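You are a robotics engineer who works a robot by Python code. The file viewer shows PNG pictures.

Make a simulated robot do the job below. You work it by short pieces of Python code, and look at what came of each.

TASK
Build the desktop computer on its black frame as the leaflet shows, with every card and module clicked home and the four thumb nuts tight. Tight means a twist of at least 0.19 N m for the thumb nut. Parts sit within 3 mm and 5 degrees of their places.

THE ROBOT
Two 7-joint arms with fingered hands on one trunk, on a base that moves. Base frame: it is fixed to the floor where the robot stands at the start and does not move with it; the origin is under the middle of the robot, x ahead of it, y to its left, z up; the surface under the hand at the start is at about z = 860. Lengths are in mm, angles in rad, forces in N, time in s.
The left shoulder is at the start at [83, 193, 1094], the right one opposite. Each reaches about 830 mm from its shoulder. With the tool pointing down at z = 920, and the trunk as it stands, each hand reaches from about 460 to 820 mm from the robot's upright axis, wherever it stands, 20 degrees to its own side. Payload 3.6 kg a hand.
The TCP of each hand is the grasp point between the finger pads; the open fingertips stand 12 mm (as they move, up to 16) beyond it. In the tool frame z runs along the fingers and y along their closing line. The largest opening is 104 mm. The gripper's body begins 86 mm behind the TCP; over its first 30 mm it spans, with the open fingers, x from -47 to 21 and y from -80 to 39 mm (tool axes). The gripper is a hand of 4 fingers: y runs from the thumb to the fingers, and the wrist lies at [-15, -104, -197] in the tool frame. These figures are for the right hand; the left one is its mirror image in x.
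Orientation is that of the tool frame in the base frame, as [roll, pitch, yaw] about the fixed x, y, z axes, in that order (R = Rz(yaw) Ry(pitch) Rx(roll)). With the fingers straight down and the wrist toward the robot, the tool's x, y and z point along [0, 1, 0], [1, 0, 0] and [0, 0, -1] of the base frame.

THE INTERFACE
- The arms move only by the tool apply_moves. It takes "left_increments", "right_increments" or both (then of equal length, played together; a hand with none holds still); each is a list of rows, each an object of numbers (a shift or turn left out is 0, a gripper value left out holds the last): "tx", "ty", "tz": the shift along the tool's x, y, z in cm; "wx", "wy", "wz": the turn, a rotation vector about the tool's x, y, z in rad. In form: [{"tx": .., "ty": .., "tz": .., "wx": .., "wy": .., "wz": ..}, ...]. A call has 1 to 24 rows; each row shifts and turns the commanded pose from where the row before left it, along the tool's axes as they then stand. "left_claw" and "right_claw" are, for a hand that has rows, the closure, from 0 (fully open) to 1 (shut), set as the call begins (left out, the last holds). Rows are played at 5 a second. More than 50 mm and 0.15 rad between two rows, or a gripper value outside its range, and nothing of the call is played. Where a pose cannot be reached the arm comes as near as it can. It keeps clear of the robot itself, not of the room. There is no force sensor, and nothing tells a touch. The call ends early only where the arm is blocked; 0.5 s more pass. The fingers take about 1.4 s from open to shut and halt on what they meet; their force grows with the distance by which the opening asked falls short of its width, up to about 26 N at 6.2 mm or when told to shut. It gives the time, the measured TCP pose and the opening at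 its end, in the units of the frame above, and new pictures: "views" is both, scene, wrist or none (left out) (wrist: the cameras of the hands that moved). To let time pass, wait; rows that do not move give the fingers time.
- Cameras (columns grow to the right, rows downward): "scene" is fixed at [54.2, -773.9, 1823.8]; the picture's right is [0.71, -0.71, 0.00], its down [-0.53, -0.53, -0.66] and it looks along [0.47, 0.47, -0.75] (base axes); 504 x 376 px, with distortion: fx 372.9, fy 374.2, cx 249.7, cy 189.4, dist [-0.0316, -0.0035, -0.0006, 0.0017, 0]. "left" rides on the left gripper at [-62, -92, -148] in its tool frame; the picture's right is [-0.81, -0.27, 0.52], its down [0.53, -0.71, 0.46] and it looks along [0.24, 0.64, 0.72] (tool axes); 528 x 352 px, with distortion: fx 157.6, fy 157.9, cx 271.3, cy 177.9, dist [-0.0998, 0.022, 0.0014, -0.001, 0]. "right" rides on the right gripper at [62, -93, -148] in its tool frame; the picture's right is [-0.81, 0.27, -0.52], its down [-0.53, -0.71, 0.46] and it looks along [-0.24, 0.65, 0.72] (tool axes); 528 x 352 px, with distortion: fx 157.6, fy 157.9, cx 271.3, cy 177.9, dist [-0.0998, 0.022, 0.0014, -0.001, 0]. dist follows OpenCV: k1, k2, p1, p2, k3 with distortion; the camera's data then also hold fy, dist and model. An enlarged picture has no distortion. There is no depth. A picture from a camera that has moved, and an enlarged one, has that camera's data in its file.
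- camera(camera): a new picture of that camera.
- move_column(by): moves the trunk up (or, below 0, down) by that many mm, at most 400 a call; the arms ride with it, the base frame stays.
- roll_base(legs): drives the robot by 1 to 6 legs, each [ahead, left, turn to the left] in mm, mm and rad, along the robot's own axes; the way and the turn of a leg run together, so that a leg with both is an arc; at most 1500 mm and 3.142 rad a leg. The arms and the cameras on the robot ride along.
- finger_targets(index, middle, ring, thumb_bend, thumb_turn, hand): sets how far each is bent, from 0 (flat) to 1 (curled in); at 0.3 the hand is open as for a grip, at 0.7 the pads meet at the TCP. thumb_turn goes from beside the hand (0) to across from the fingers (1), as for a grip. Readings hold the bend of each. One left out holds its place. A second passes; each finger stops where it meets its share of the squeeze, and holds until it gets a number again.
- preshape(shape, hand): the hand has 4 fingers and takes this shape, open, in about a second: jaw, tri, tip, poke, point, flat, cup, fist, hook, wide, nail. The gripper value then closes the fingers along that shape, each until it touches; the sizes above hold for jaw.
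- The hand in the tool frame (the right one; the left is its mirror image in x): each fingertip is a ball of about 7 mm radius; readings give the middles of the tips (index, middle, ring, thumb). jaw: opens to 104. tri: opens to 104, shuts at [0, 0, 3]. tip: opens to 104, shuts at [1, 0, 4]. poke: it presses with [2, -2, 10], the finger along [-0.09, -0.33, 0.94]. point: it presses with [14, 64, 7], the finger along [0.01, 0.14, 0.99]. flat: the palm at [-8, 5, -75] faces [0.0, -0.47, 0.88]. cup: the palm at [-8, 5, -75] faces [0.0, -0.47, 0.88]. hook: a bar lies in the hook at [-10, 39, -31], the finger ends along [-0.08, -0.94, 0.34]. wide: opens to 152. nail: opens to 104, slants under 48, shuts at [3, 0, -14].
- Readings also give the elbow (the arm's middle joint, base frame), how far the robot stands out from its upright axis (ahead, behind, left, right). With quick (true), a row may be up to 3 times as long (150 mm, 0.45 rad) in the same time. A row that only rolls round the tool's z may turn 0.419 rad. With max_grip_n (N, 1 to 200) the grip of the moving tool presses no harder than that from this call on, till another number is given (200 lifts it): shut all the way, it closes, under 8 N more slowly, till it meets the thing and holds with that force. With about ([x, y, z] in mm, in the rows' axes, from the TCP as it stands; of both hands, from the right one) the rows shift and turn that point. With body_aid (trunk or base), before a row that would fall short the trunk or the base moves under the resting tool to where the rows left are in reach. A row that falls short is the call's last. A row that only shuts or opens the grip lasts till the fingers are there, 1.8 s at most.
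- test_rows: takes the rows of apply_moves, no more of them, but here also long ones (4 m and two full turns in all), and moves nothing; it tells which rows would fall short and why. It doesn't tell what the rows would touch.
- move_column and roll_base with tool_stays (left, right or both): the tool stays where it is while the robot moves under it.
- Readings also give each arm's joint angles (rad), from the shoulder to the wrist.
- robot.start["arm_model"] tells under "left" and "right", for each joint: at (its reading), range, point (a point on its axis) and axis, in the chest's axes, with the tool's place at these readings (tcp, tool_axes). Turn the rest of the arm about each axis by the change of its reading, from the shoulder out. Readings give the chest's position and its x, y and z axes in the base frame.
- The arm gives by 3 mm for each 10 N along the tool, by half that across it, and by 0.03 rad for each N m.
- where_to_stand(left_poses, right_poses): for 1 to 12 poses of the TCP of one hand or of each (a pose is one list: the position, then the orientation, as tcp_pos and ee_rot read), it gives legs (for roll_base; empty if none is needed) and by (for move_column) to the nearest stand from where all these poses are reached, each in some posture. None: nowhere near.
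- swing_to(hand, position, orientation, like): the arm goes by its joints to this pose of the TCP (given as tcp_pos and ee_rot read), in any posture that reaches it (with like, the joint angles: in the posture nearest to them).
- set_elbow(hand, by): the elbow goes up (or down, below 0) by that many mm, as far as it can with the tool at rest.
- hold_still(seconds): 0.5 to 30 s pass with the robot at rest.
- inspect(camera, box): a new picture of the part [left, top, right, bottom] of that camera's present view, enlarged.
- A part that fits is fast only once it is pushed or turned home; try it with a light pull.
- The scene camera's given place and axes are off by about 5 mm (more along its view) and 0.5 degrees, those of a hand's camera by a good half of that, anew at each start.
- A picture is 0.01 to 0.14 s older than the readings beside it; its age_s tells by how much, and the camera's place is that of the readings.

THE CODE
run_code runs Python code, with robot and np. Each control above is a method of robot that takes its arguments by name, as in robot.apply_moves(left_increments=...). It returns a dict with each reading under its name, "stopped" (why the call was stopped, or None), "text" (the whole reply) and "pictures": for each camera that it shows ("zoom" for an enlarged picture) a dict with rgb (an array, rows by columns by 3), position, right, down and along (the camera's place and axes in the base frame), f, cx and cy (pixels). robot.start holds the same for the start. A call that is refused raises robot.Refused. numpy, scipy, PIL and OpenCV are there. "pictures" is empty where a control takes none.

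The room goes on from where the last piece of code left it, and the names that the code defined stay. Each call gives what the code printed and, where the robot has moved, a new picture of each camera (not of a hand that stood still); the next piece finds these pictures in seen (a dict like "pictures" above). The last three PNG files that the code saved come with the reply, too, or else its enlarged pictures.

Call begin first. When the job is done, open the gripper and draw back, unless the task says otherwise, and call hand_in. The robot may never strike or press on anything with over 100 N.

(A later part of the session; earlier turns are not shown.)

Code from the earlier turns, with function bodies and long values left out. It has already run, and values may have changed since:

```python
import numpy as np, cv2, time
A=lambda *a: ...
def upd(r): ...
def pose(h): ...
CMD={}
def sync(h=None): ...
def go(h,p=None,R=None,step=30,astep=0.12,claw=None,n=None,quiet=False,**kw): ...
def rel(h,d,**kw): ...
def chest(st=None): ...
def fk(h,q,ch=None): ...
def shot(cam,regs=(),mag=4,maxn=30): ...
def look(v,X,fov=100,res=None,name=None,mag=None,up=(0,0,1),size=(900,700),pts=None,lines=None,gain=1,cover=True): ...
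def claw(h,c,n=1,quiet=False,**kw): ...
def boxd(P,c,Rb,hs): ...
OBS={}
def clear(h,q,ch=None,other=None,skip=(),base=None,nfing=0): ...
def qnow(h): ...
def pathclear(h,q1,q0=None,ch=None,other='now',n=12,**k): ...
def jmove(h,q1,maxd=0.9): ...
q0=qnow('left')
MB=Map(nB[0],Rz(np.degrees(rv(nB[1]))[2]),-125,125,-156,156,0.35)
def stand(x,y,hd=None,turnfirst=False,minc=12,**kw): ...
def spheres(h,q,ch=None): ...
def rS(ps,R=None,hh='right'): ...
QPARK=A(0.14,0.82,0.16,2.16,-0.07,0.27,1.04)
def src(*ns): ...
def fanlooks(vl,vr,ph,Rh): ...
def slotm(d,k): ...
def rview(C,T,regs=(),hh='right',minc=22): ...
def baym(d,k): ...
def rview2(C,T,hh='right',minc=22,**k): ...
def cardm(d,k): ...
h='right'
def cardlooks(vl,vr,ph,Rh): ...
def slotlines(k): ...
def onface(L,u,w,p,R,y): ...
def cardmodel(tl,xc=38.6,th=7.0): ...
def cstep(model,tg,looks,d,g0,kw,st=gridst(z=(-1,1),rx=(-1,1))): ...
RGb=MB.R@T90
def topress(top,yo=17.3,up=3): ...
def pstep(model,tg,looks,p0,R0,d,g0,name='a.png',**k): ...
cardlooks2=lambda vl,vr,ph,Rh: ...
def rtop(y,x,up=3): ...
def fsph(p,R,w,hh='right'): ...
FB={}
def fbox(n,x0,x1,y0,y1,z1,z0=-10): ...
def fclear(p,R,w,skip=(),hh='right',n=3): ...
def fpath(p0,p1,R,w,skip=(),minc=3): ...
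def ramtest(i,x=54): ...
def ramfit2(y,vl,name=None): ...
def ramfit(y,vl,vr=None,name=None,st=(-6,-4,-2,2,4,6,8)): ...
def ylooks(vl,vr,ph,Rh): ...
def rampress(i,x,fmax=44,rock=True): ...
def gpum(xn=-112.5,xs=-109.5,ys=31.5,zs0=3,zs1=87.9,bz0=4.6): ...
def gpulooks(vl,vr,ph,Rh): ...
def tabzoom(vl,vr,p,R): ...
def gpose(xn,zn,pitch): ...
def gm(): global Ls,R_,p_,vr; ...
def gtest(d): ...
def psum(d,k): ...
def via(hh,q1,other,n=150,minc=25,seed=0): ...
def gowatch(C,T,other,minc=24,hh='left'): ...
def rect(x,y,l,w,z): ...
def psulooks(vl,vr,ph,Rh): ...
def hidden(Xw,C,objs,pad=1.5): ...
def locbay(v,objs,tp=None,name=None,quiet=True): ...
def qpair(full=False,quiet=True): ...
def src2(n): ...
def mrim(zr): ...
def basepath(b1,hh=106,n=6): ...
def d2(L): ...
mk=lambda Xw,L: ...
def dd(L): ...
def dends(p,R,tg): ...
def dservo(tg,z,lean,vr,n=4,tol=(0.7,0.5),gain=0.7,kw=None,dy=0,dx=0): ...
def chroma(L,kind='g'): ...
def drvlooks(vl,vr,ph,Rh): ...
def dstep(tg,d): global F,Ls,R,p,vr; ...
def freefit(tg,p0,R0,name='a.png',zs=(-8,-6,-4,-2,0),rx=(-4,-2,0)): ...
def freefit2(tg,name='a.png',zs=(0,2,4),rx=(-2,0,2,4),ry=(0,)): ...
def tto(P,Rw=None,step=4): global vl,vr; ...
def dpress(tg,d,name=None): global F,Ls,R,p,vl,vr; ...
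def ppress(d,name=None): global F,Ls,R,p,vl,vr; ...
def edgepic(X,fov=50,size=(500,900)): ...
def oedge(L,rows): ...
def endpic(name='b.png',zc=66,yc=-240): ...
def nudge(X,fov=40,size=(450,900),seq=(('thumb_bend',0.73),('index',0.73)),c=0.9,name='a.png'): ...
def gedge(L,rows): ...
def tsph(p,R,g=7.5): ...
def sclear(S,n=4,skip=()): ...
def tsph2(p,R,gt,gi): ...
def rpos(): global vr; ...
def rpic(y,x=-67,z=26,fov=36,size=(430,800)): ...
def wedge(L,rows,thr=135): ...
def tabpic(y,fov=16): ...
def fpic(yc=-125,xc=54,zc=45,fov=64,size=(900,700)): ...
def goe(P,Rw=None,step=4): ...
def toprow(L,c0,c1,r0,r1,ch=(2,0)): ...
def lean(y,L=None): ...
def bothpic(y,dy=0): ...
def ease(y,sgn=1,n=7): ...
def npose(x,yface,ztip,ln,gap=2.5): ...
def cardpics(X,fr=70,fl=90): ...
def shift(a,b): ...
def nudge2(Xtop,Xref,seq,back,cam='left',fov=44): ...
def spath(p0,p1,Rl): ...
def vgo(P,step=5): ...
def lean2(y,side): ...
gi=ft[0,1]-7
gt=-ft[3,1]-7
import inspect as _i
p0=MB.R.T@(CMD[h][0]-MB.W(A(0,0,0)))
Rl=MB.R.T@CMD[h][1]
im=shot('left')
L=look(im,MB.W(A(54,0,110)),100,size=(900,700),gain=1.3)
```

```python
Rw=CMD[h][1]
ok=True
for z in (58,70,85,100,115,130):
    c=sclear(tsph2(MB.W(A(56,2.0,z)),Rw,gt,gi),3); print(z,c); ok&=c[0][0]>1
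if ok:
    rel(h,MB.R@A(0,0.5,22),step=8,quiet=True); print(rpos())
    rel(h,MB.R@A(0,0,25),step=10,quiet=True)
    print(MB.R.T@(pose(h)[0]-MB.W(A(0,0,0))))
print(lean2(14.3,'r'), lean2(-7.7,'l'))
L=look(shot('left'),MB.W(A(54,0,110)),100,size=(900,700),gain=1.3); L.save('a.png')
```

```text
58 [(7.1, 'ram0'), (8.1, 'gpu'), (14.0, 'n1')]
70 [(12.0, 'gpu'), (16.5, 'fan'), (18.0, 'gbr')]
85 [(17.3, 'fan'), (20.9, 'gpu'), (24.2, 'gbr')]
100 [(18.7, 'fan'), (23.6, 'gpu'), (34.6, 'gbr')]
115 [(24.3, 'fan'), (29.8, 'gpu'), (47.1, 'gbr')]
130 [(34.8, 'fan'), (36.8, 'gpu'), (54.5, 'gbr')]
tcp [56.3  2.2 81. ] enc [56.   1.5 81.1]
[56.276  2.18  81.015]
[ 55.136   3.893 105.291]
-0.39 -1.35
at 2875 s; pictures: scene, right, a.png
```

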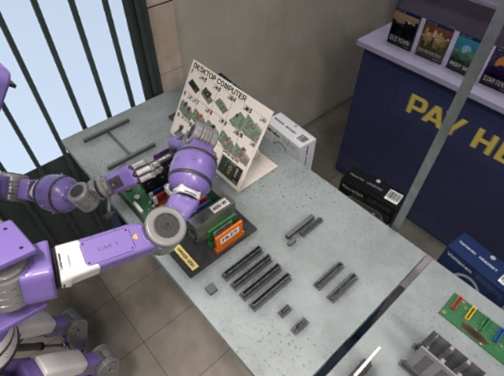

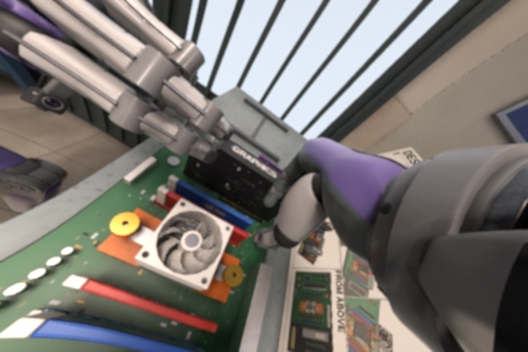

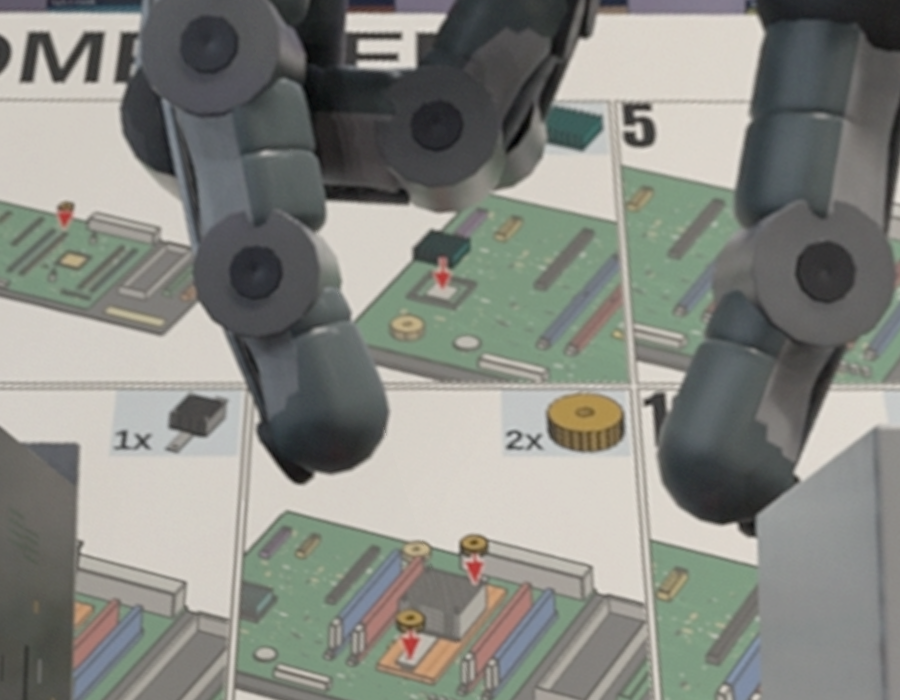

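```python
p0=CMD[h][0].copy(); p1=MB.W(A(58,-5,128)); p2=MB.W(A(60,-130,160))
print(spath(p0,p1,CMD[h][1]), spath(p1,p2,CMD[h][1]), spath(p1,p2,RGb))
go(h,p1,CMD[h][1],step=12,quiet=True)
go(h,p2,RGb,step=20,quiet=True)
print(MB.R.T@(pose(h)[0]-MB.W(A(0,0,0))))
print(lean2(14.3,'r'), lean2(-7.7,'l'))
L=look(shot('left'),MB.W(A(0,-40,50)),100,size=(1000,700),gain=1.3); L.save('a.png')
```

```text
[(19.7, 'fan')] [(34.5, 'fan')] [(37.6, 'fan')]
[  60.311 -129.547  159.791]
-0.58 -1.16
at 2878 s; pictures: scene, right, a.png
```

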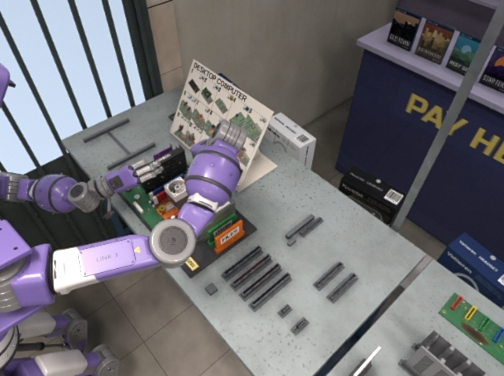

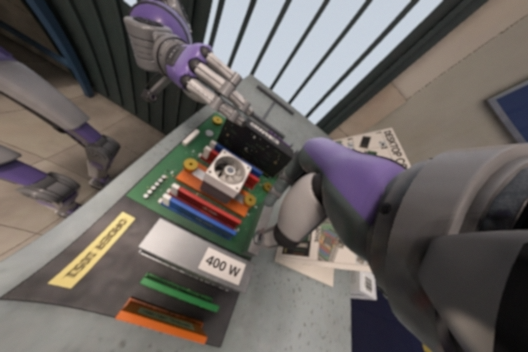

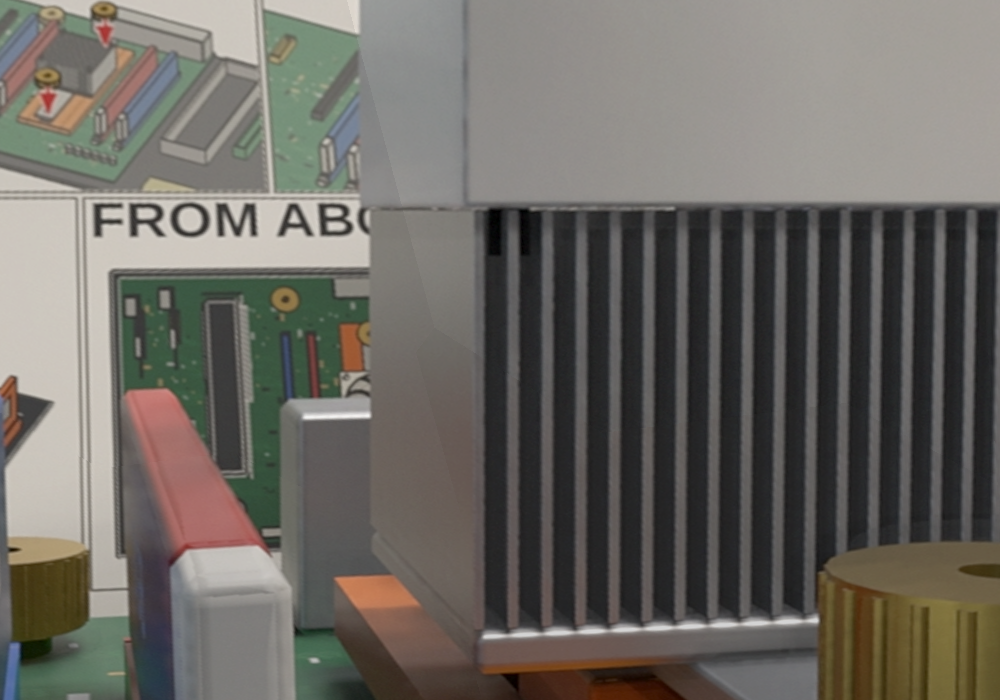

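```python
o=MB.W(A(0,0,0))
NB={k:MB.R.T@(FB[k][0]-o) for k in ('n1','n2','n3','n4')}; print(NB)
im=shot('left')
L=look(im,MB.W(A(NB['n3'][0],NB['n3'][1],8)),40,size=(900,700),gain=1.6); L.save('a.png')
L=look(im,MB.W(A(NB['n2'][0],NB['n2'][1],25)),60,size=(900,700),gain=1.4); L.save('b.png')
im2=shot('right')
L=look(im2,MB.W(A(NB['n4'][0],NB['n4'][1],8)),50,size=(900,700),gain=1.4); L.save('c.png')
```

```text
{'n1': array([ 65.5 , -59.65,  14.15]), 'n2': array([-66.4 , -59.7 ,  14.15]), 'n3': array([98.9, 13. ,  2.5]), 'n4': array([-99. , 110.5,   2.5])}
at 2878 s; pictures: a.png, b.png, c.png
```

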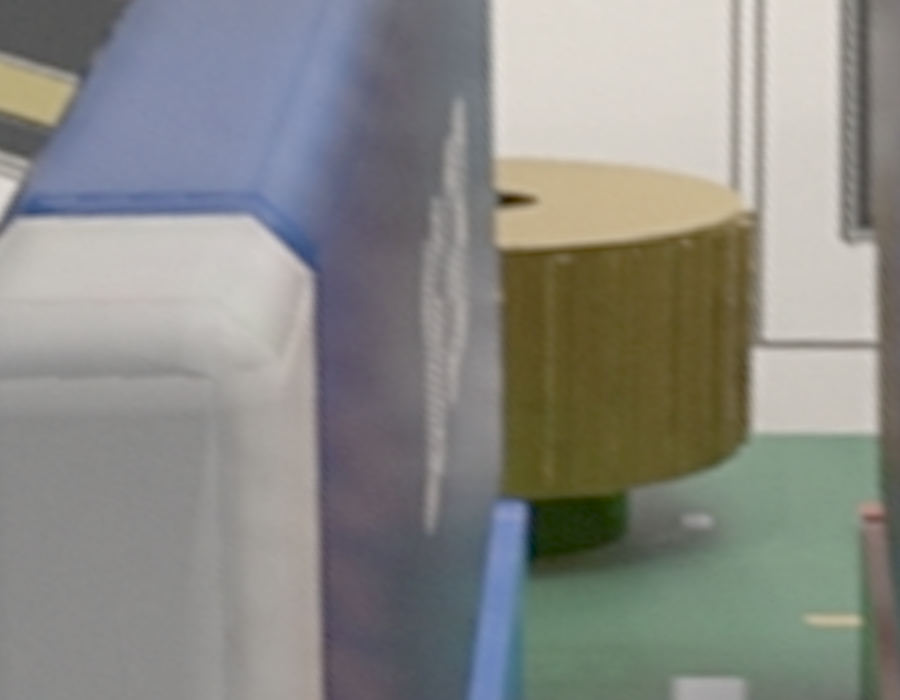

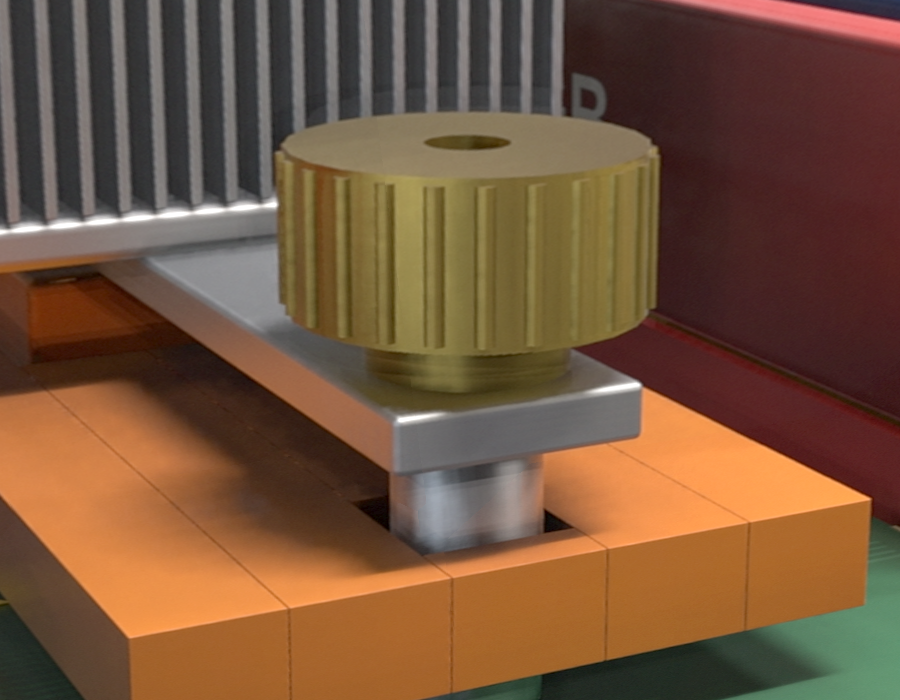

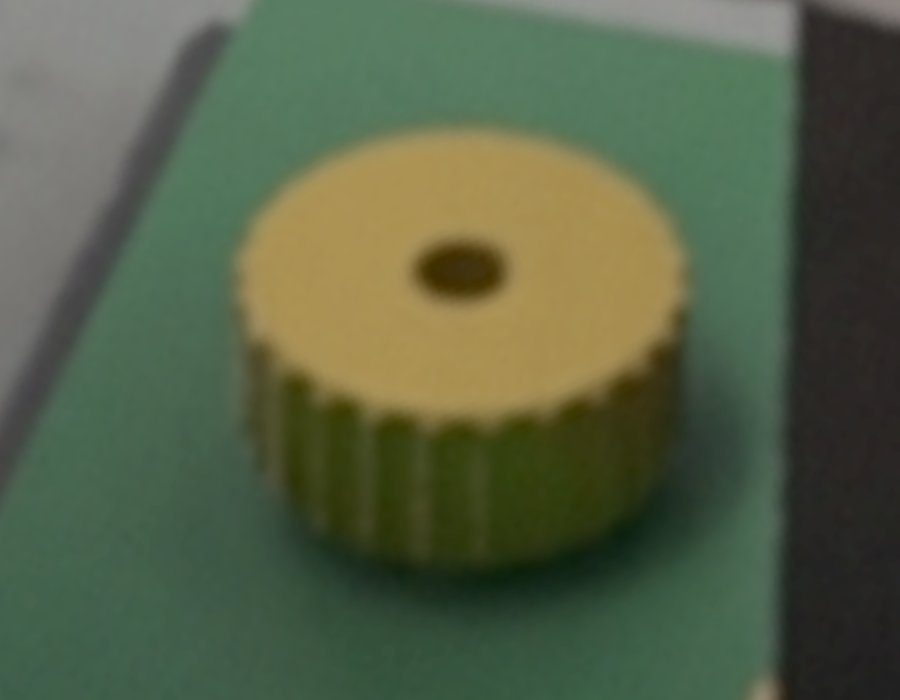

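```python
Q,c=via('left',QPARK,rS([CMD[h][0]],CMD[h][1]),minc=32)
print(len(Q),c); print(qnow('left'),QPARK)
```

```text
2 (np.float64(38.57498927921507), 'gpu')
[ 0.911  0.525 -1.066  2.079 -1.112 -0.639  0.731] [ 0.14  0.82  0.16  2.16 -0.07  0.27  1.04]
at 2878 s; pictures: none, as the robot has not moved
```

```python
for q in Q: jmove('left',q)
sync()
print(pose('left'))
im2=shot('right')
L=look(im2,MB.W(A(0,-80,30)),420,size=(1100,800),gain=1.3); L.save('a.png')
```

```text
l t2880 p [ 408.9  114.4 1298.3] err [ 0.6  0.  -0. ] [-0.1  0.1 -0.1] w 28.3 q [ 1.62  1.   -1.24  2.31 -0.98 -0.99  1.47] 
l t2882 p [ 428.6  121.1 1153.3] err [-0.9  1.1 -0.3] [-0.2 -0.1 -0.2] w 28.3 q [ 0.89  0.9  -0.55  2.23 -0.53 -0.36  1.26] 
l t2884 p [ 350.4  221.  1083.8] err [-0.3 -0.4  0.3] [ 0.1  0.3 -0.4] w 28.3 q [ 0.14  0.82  0.16  2.16 -0.08  0.26  1.05] 
(array([ 350.4,  221. , 1083.8]), array([[ 0.488,  0.264,  0.832],
       [ 0.871, -0.096, -0.481],
       [-0.047,  0.96 , -0.277]]))
at 2884 s; pictures: scene, left, a.png
```

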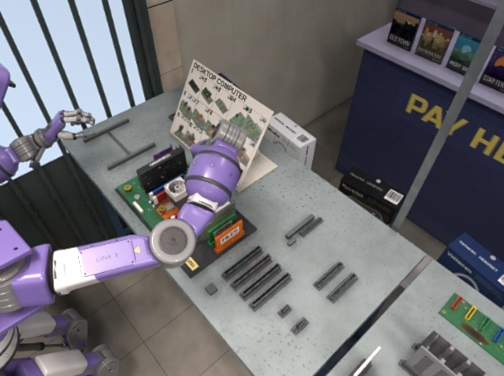

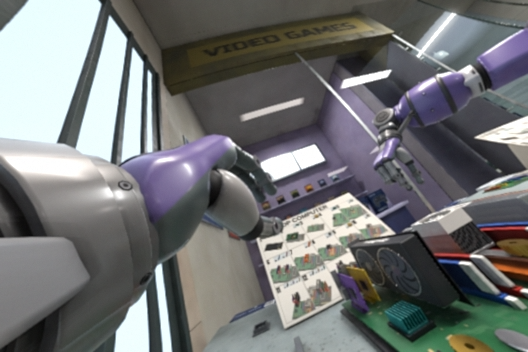

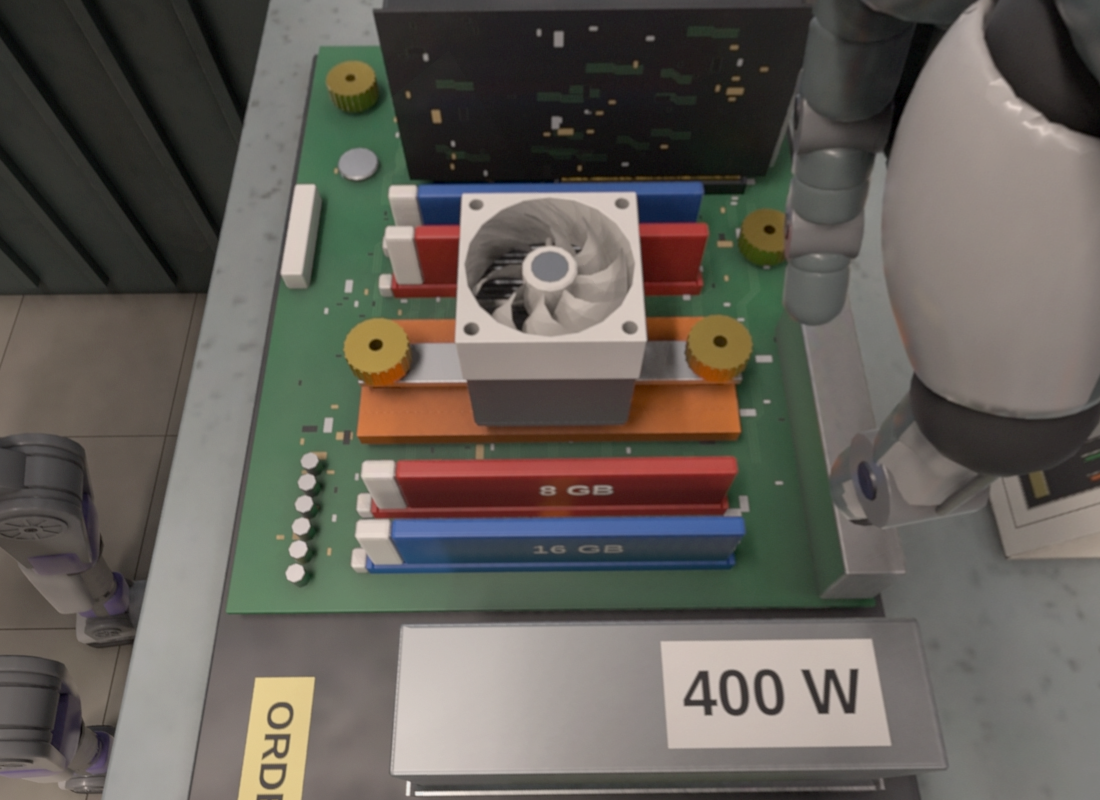

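```python
from PIL import Image
r=robot.inspect(camera='left',box=[250,190,410,335]); Image.fromarray(r['pictures']['zoom']['rgb']).resize((1056,950)).save('a.png') if False else None
z=r['pictures']['zoom']['rgb']; print(z.shape)
im=shot('left')
L=look(im,MB.W(A(30,70,40)),260,size=(1000,750),gain=1.5); L.save('b.png')
r=robot.inspect(camera='scene',box=[165,55,280,195]); Image.fromarray(r['pictures']['zoom']['rgb']).save('a.png')
Image.fromarray(z).save('c.png')
```

```text
(354, 528, 3)
at 2884 s; pictures: b.png, a.png, c.png
```

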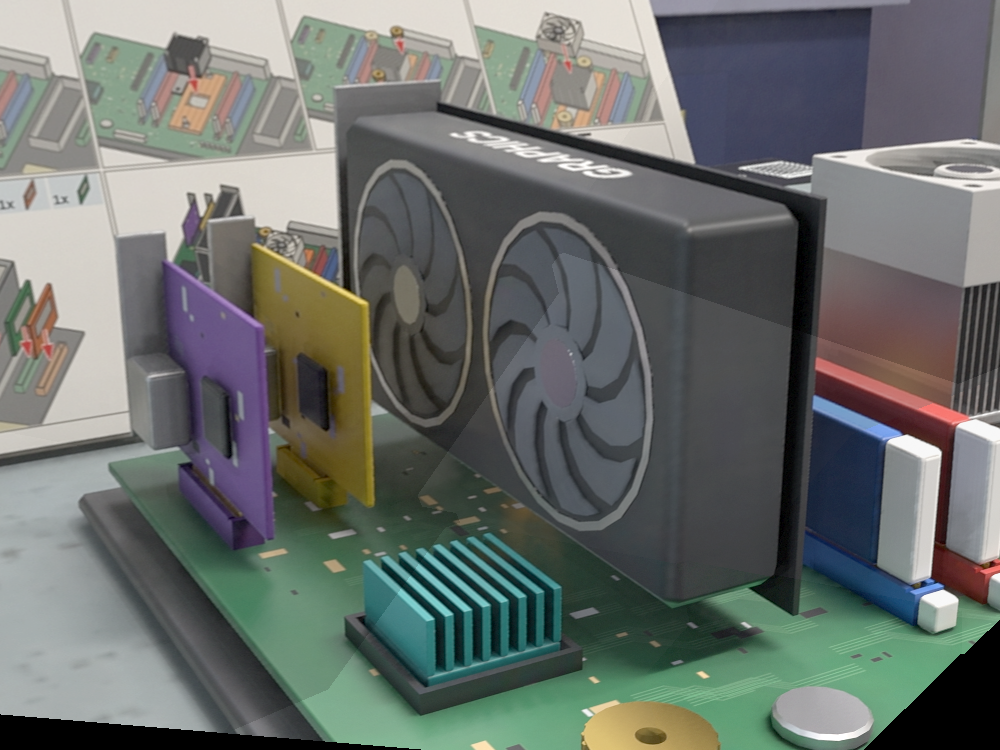

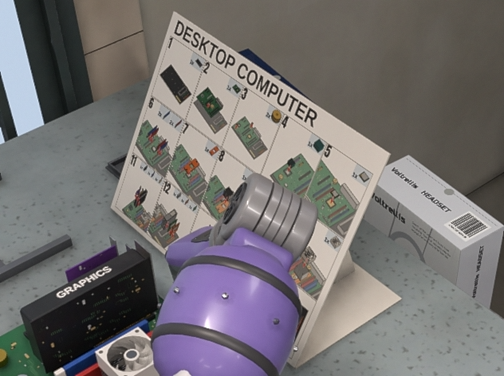

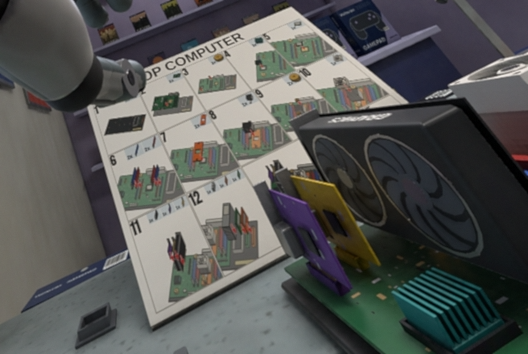

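```python
print(pose('right')[0])
go('right',A(470,-330,1072),RGb,step=25)
print(pose('right')[0], pose('left')[0])
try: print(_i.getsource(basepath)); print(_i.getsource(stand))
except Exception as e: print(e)
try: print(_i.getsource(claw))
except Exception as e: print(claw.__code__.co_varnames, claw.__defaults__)
```

```text
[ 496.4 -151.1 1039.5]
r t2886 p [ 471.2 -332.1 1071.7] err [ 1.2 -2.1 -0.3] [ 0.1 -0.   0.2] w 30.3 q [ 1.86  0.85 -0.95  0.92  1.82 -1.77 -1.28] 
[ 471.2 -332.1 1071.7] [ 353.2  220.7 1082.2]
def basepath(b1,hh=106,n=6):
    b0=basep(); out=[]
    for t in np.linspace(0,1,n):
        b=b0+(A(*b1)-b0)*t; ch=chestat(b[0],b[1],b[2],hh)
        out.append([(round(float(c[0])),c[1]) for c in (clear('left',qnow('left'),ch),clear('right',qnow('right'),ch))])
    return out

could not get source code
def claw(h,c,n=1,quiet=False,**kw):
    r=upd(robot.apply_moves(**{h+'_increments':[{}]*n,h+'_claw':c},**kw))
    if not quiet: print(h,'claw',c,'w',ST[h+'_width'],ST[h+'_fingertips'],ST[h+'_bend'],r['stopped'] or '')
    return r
at 2886 s; pictures: scene, right
```

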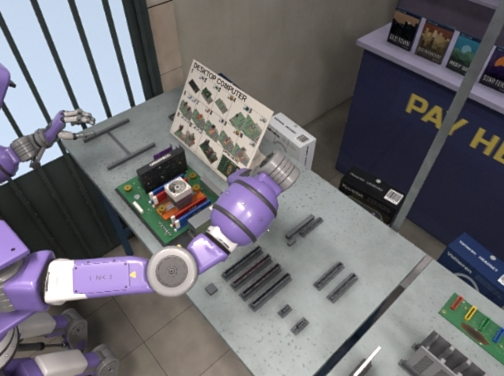

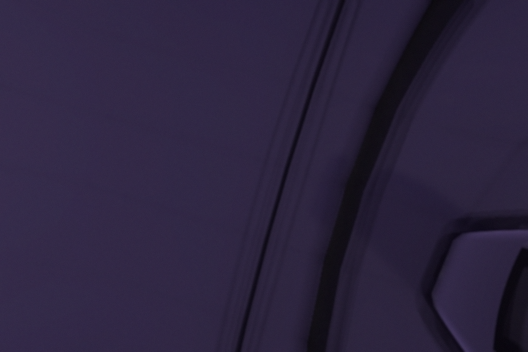

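```python
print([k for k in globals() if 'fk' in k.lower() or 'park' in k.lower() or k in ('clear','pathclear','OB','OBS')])
print(robot.start['arm_model']['right']['at'], robot.start['arm_model']['left']['at'])
print(robot.start['arm_model']['right']['range'], robot.start['arm_model']['left']['range'])
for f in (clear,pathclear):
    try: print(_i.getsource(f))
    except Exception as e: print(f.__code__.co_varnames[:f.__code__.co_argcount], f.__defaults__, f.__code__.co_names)
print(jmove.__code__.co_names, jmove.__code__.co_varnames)
```

```text
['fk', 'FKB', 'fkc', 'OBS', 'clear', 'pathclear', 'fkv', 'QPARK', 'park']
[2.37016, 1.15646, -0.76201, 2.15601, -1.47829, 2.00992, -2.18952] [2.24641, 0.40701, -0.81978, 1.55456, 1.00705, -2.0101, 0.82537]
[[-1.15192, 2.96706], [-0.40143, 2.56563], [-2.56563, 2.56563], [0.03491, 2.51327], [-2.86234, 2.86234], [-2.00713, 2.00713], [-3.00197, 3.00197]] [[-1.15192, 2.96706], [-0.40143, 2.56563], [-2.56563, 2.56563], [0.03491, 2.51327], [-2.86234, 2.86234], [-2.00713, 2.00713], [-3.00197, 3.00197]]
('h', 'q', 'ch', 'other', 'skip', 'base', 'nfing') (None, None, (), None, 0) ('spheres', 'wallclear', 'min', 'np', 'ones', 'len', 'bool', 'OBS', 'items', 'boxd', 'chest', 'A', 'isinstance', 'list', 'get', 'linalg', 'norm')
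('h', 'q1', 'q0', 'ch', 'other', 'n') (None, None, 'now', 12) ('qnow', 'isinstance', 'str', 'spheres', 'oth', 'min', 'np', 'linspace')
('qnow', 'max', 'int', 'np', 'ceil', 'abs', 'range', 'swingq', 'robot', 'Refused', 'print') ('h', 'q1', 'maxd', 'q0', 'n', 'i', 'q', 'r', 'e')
at 2886 s; pictures: none, as the robot has not moved
```

```python
print(list(OBS.keys()))
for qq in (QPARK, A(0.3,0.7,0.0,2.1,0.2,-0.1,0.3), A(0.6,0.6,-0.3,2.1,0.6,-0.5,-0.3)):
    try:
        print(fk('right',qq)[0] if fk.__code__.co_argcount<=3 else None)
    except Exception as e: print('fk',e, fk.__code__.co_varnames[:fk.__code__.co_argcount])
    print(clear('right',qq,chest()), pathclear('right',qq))
```

```text
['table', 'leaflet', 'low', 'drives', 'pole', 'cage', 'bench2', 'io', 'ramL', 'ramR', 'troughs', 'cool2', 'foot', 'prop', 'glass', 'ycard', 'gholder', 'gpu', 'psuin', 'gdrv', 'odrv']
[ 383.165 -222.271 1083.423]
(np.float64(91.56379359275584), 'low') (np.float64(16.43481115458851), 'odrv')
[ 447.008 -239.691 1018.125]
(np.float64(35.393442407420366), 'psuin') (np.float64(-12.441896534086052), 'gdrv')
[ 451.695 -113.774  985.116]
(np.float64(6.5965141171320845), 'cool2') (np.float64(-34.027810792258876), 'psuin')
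at 2886 s; pictures: none, as the robot has not moved
```

```python
best=None
for seed in range(3):
    Q,c=via('right',QPARK,'now',n=150,minc=60,seed=seed)
    print(seed,len(Q),c,Q[0])
    if best is None or c[0]>best[1][0]: best=(Q,c)
    if c[0]>=60: break
Q,c=best
q0=qnow('right')
for q in Q:
    for t in np.linspace(0,1,7): print(fk('right',q0+(q-q0)*t)[0].round(), clear('right',q0+(q-q0)*t,chest()))
    q0=q
```

```text
Traceback (most recent call last):
  File "code541", line 3, in <module>
    Q,c=via('right',QPARK,'now',n=150,minc=60,seed=seed)
        ~~~^^^^^^^^^^^^^^^^^^^^^^^^^^^^^^^^^^^^^^^^^^^^^
  File "code411", line 7, in via
    if clear(hh,qm,chest(),other)[0]<=best[0]: continue
       ~~~~~^^^^^^^^^^^^^^^^^^^^^
TypeError: string indices must be integers, not 'tuple'
at 2886 s; pictures: none, as the robot has not moved
```

```python
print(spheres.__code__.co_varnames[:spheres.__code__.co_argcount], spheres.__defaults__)
oth_=spheres('left',qnow('left'),chest())
best=None
for seed in range(3):
    Q,c=via('right',QPARK,oth_,n=150,minc=60,seed=seed)
    print(seed,len(Q),c,Q[0])
    if best is None or c[0]>best[1][0]: best=(Q,c)
    if c[0]>=60: break
Q,c=best
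q0=qnow('right')
for q in Q:
    for t in np.linspace(0,1,7): print(fk('right',q0+(q-q0)*t)[0].round(), clear('right',q0+(q-q0)*t,chest(),oth_))
    q0=q
```

```text
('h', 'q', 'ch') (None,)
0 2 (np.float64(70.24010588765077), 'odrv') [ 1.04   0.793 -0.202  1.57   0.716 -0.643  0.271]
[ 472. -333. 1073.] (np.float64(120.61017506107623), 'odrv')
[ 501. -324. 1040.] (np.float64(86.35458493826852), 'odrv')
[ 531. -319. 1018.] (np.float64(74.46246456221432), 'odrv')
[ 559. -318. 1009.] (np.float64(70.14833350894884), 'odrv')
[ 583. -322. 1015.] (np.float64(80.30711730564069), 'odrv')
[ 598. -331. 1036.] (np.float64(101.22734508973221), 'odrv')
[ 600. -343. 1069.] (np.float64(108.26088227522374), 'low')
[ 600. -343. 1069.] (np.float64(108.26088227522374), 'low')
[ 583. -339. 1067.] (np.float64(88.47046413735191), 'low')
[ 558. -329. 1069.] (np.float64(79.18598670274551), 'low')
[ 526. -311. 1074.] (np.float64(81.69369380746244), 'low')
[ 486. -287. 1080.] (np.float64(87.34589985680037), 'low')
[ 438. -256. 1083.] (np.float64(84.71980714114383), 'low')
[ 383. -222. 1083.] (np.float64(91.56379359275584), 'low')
at 2886 s; pictures: none, as the robot has not moved
```

```python
for q in Q: jmove('right',q,0.6)
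sync()
for hh in ('right','left'):
    print(hh, clear(hh,qnow(hh),chest()))
    r=upd(robot.preshape(shape='jaw',hand=hh)); 
    claw(hh,0,2,max_grip_n=200)
print(pose('right')[0],pose('left')[0])
r=robot.inspect(camera='scene',box=[95,125,275,290]); Image.fromarray(r['pictures']['zoom']['rgb']).resize((1008,752),Image.LANCZOS).save('a.png')
```

```text
r t2887 p [ 530.6 -317.4 1018.4] err [-0.4  1.6  0.7] [0.2 0.2 0. ] w 30.7 q [ 1.6   0.83 -0.71  1.13  1.46 -1.4  -0.76] 
r t2888 p [ 584.8 -321.5 1014.3] err [0.3 1.  1.4] [ 0.   0.2 -0. ] w 30.7 q [ 1.32  0.8  -0.45  1.33  1.09 -1.02 -0.26] 
r t2890 p [ 598.5 -342.9 1070.9] err [-0.5 -0.5  0.9] [ 0.   0.2 -0. ] w 30.7 q [ 1.17  1.   -0.54  1.57  0.65 -0.49  0.61] 
r t2892 p [ 519.5 -264.  1068.9] err [ 0.9  0.9 -0.7] [-0.2 -0.1  0.3] w 30.7 q [ 0.71  1.03 -0.33  1.87 -0.68 -0.14  1.89] 
r t2894 p [ 383.  -220.8 1080.2] err [ 0.5  0.7 -0.6] [-0.3 -0.  -0.1] w 30.7 q [ 0.13  0.82  0.16  2.16 -0.06  0.27  1.03] 
right (np.float64(90.59996844286007), 'low')
right claw 0 w 97.5 [[5.2, 55.6, 3.8], [-10.7, 58.6, 3.9], [-26.6, 60.0, 0.6], [0.3, -58.8, 1.9]] [0.32, 0.3, 0.3, 0.34, 0.97] 
left (np.float64(129.68778254364435), 'wall')
left claw 0 w 99.0 [[-6.6, 57.3, 2.6], [10.9, 58.7, 4.4], [27.0, 59.4, -0.1], [0.1, -59.5, 1.6]] [0.3, 0.3, 0.3, 0.33, 0.97] 
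[ 383.1 -220.7 1080.1] [ 353.2  220.5 1082.2]
at 2897 s; pictures: scene, right, left, a.png
```

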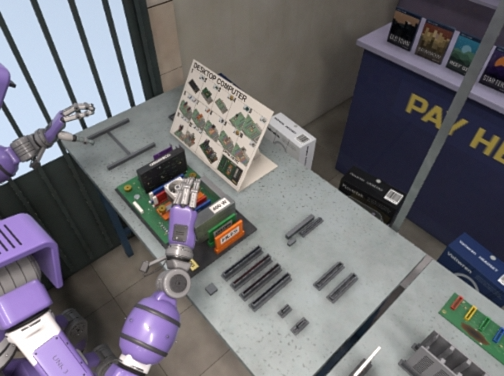

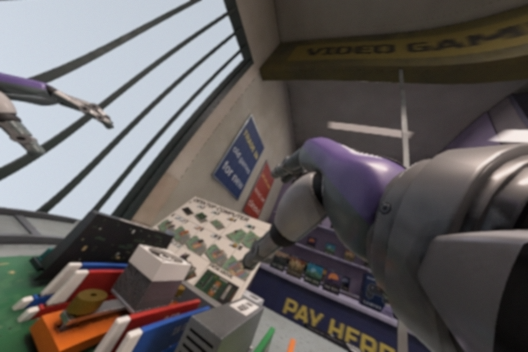

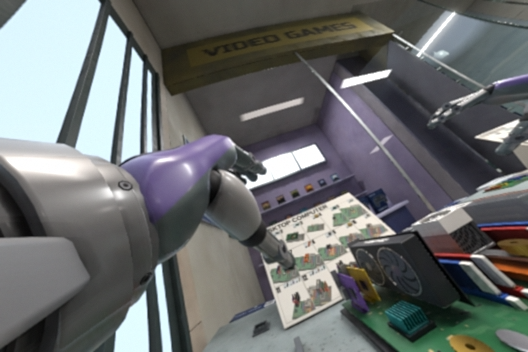

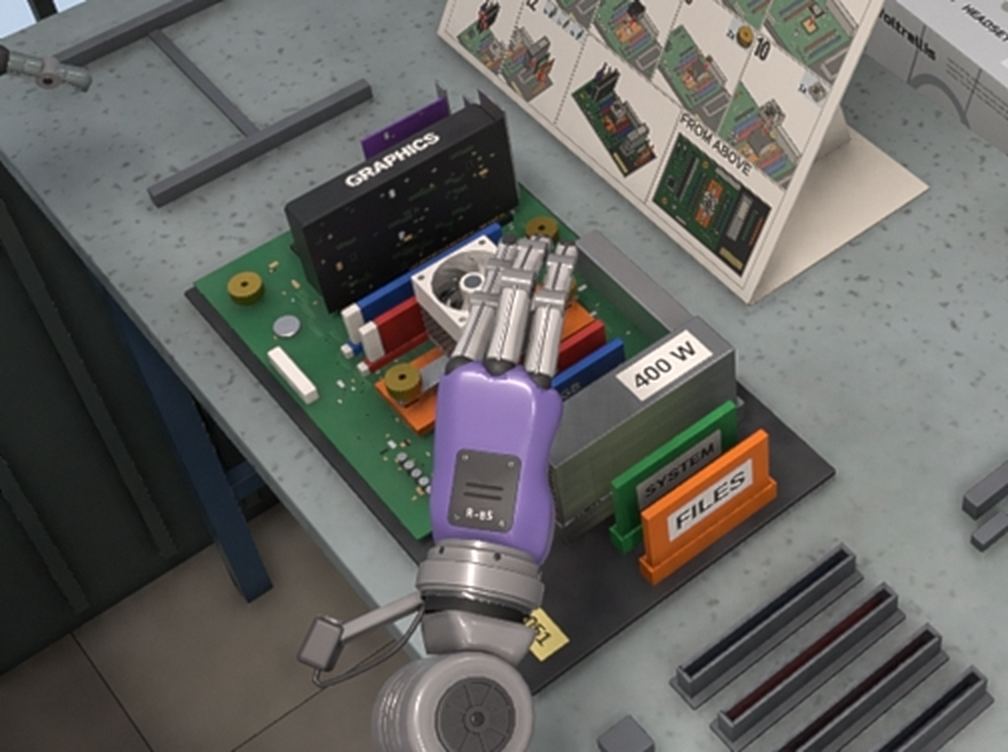

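```python
upd(robot.hold_still(seconds=8))
im2=shot('right')
L=look(im2,MB.W(A(-20,-60,35)),300,size=(1100,750),gain=1.4); L.save('a.png')
L=look(im2,MB.W(A(20,-220,30)),220,size=(1000,750),gain=1.4); L.save('b.png')
im=shot('left')
L=look(im,MB.W(A(0,40,35)),300,size=(1100,750),gain=1.5); L.save('c.png')
```

```text
at 2913 s; pictures: scene, a.png, b.png, c.png
```

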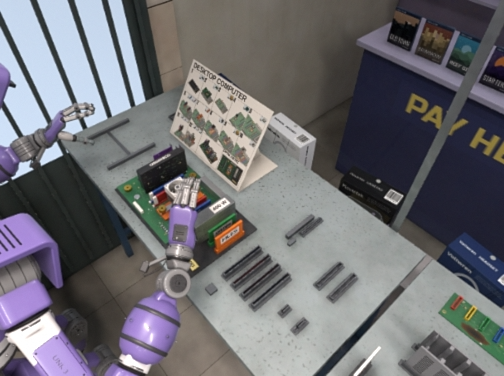

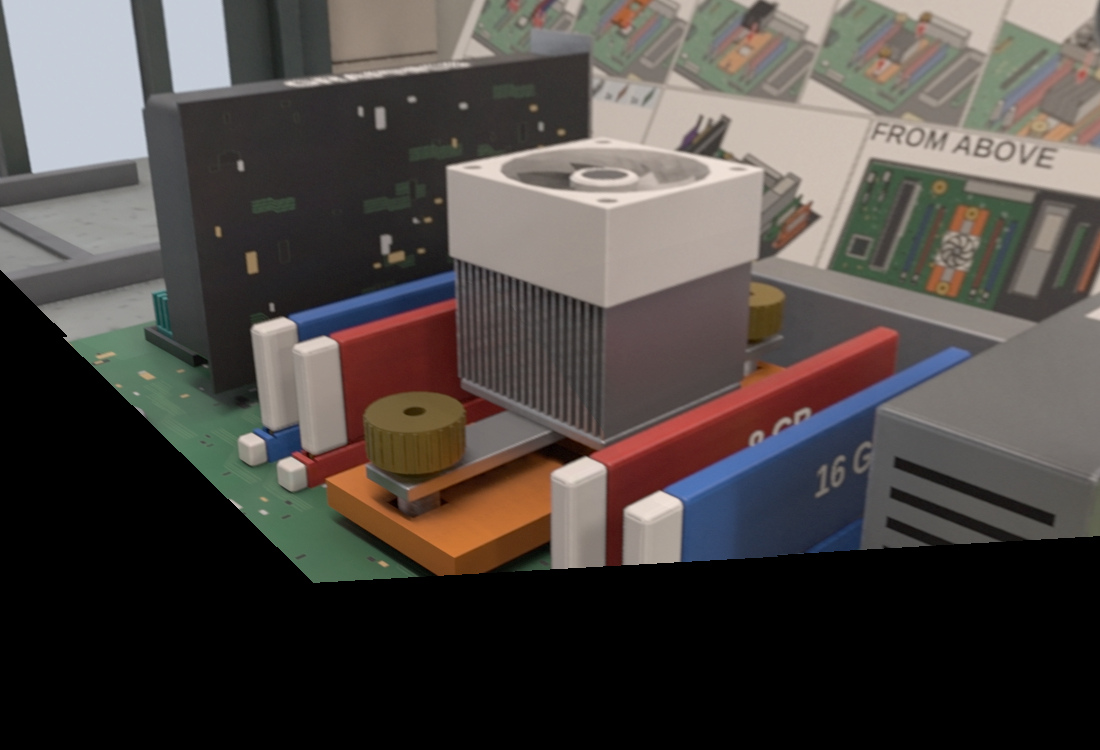

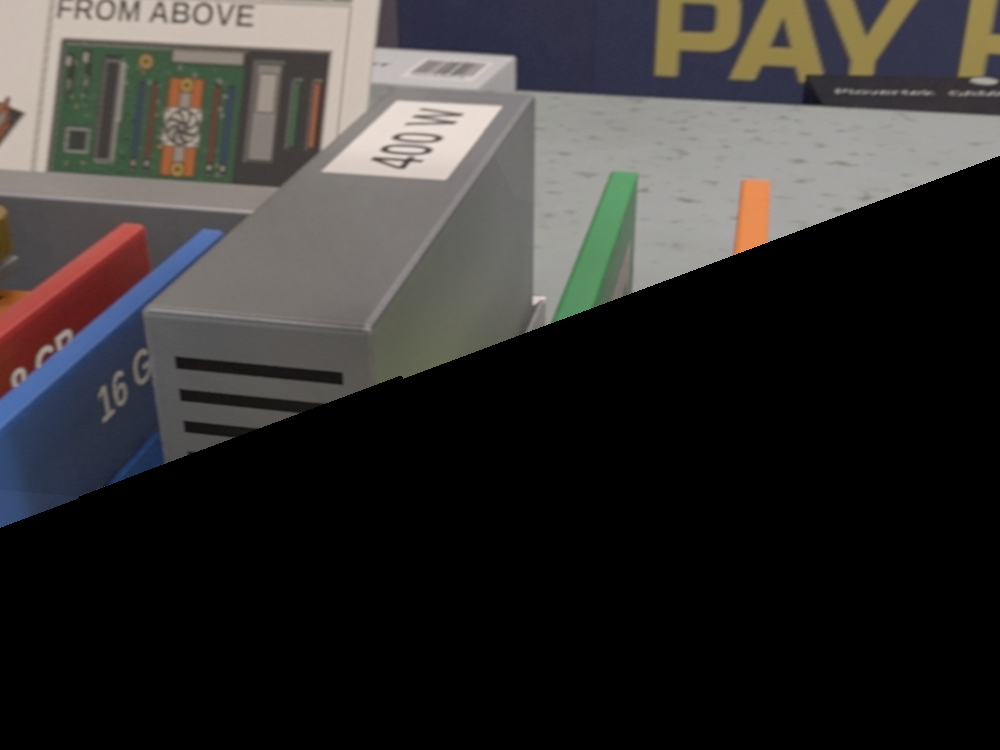

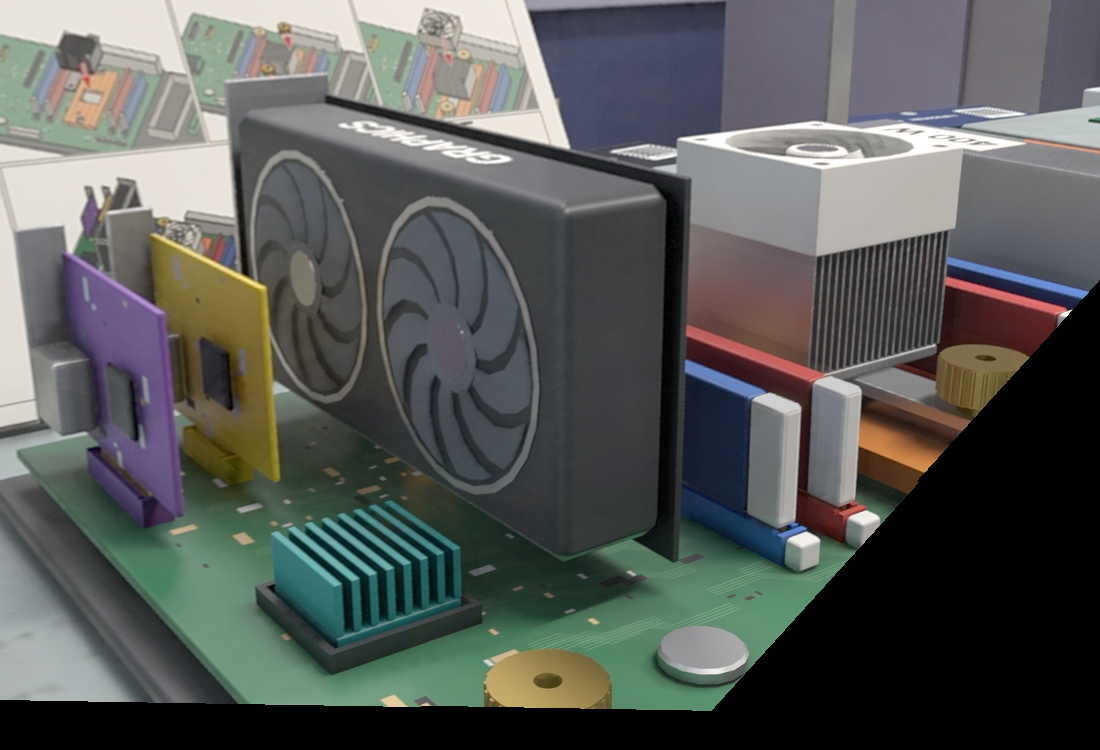

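Request:
hand_in()

```text
Handed in.
```

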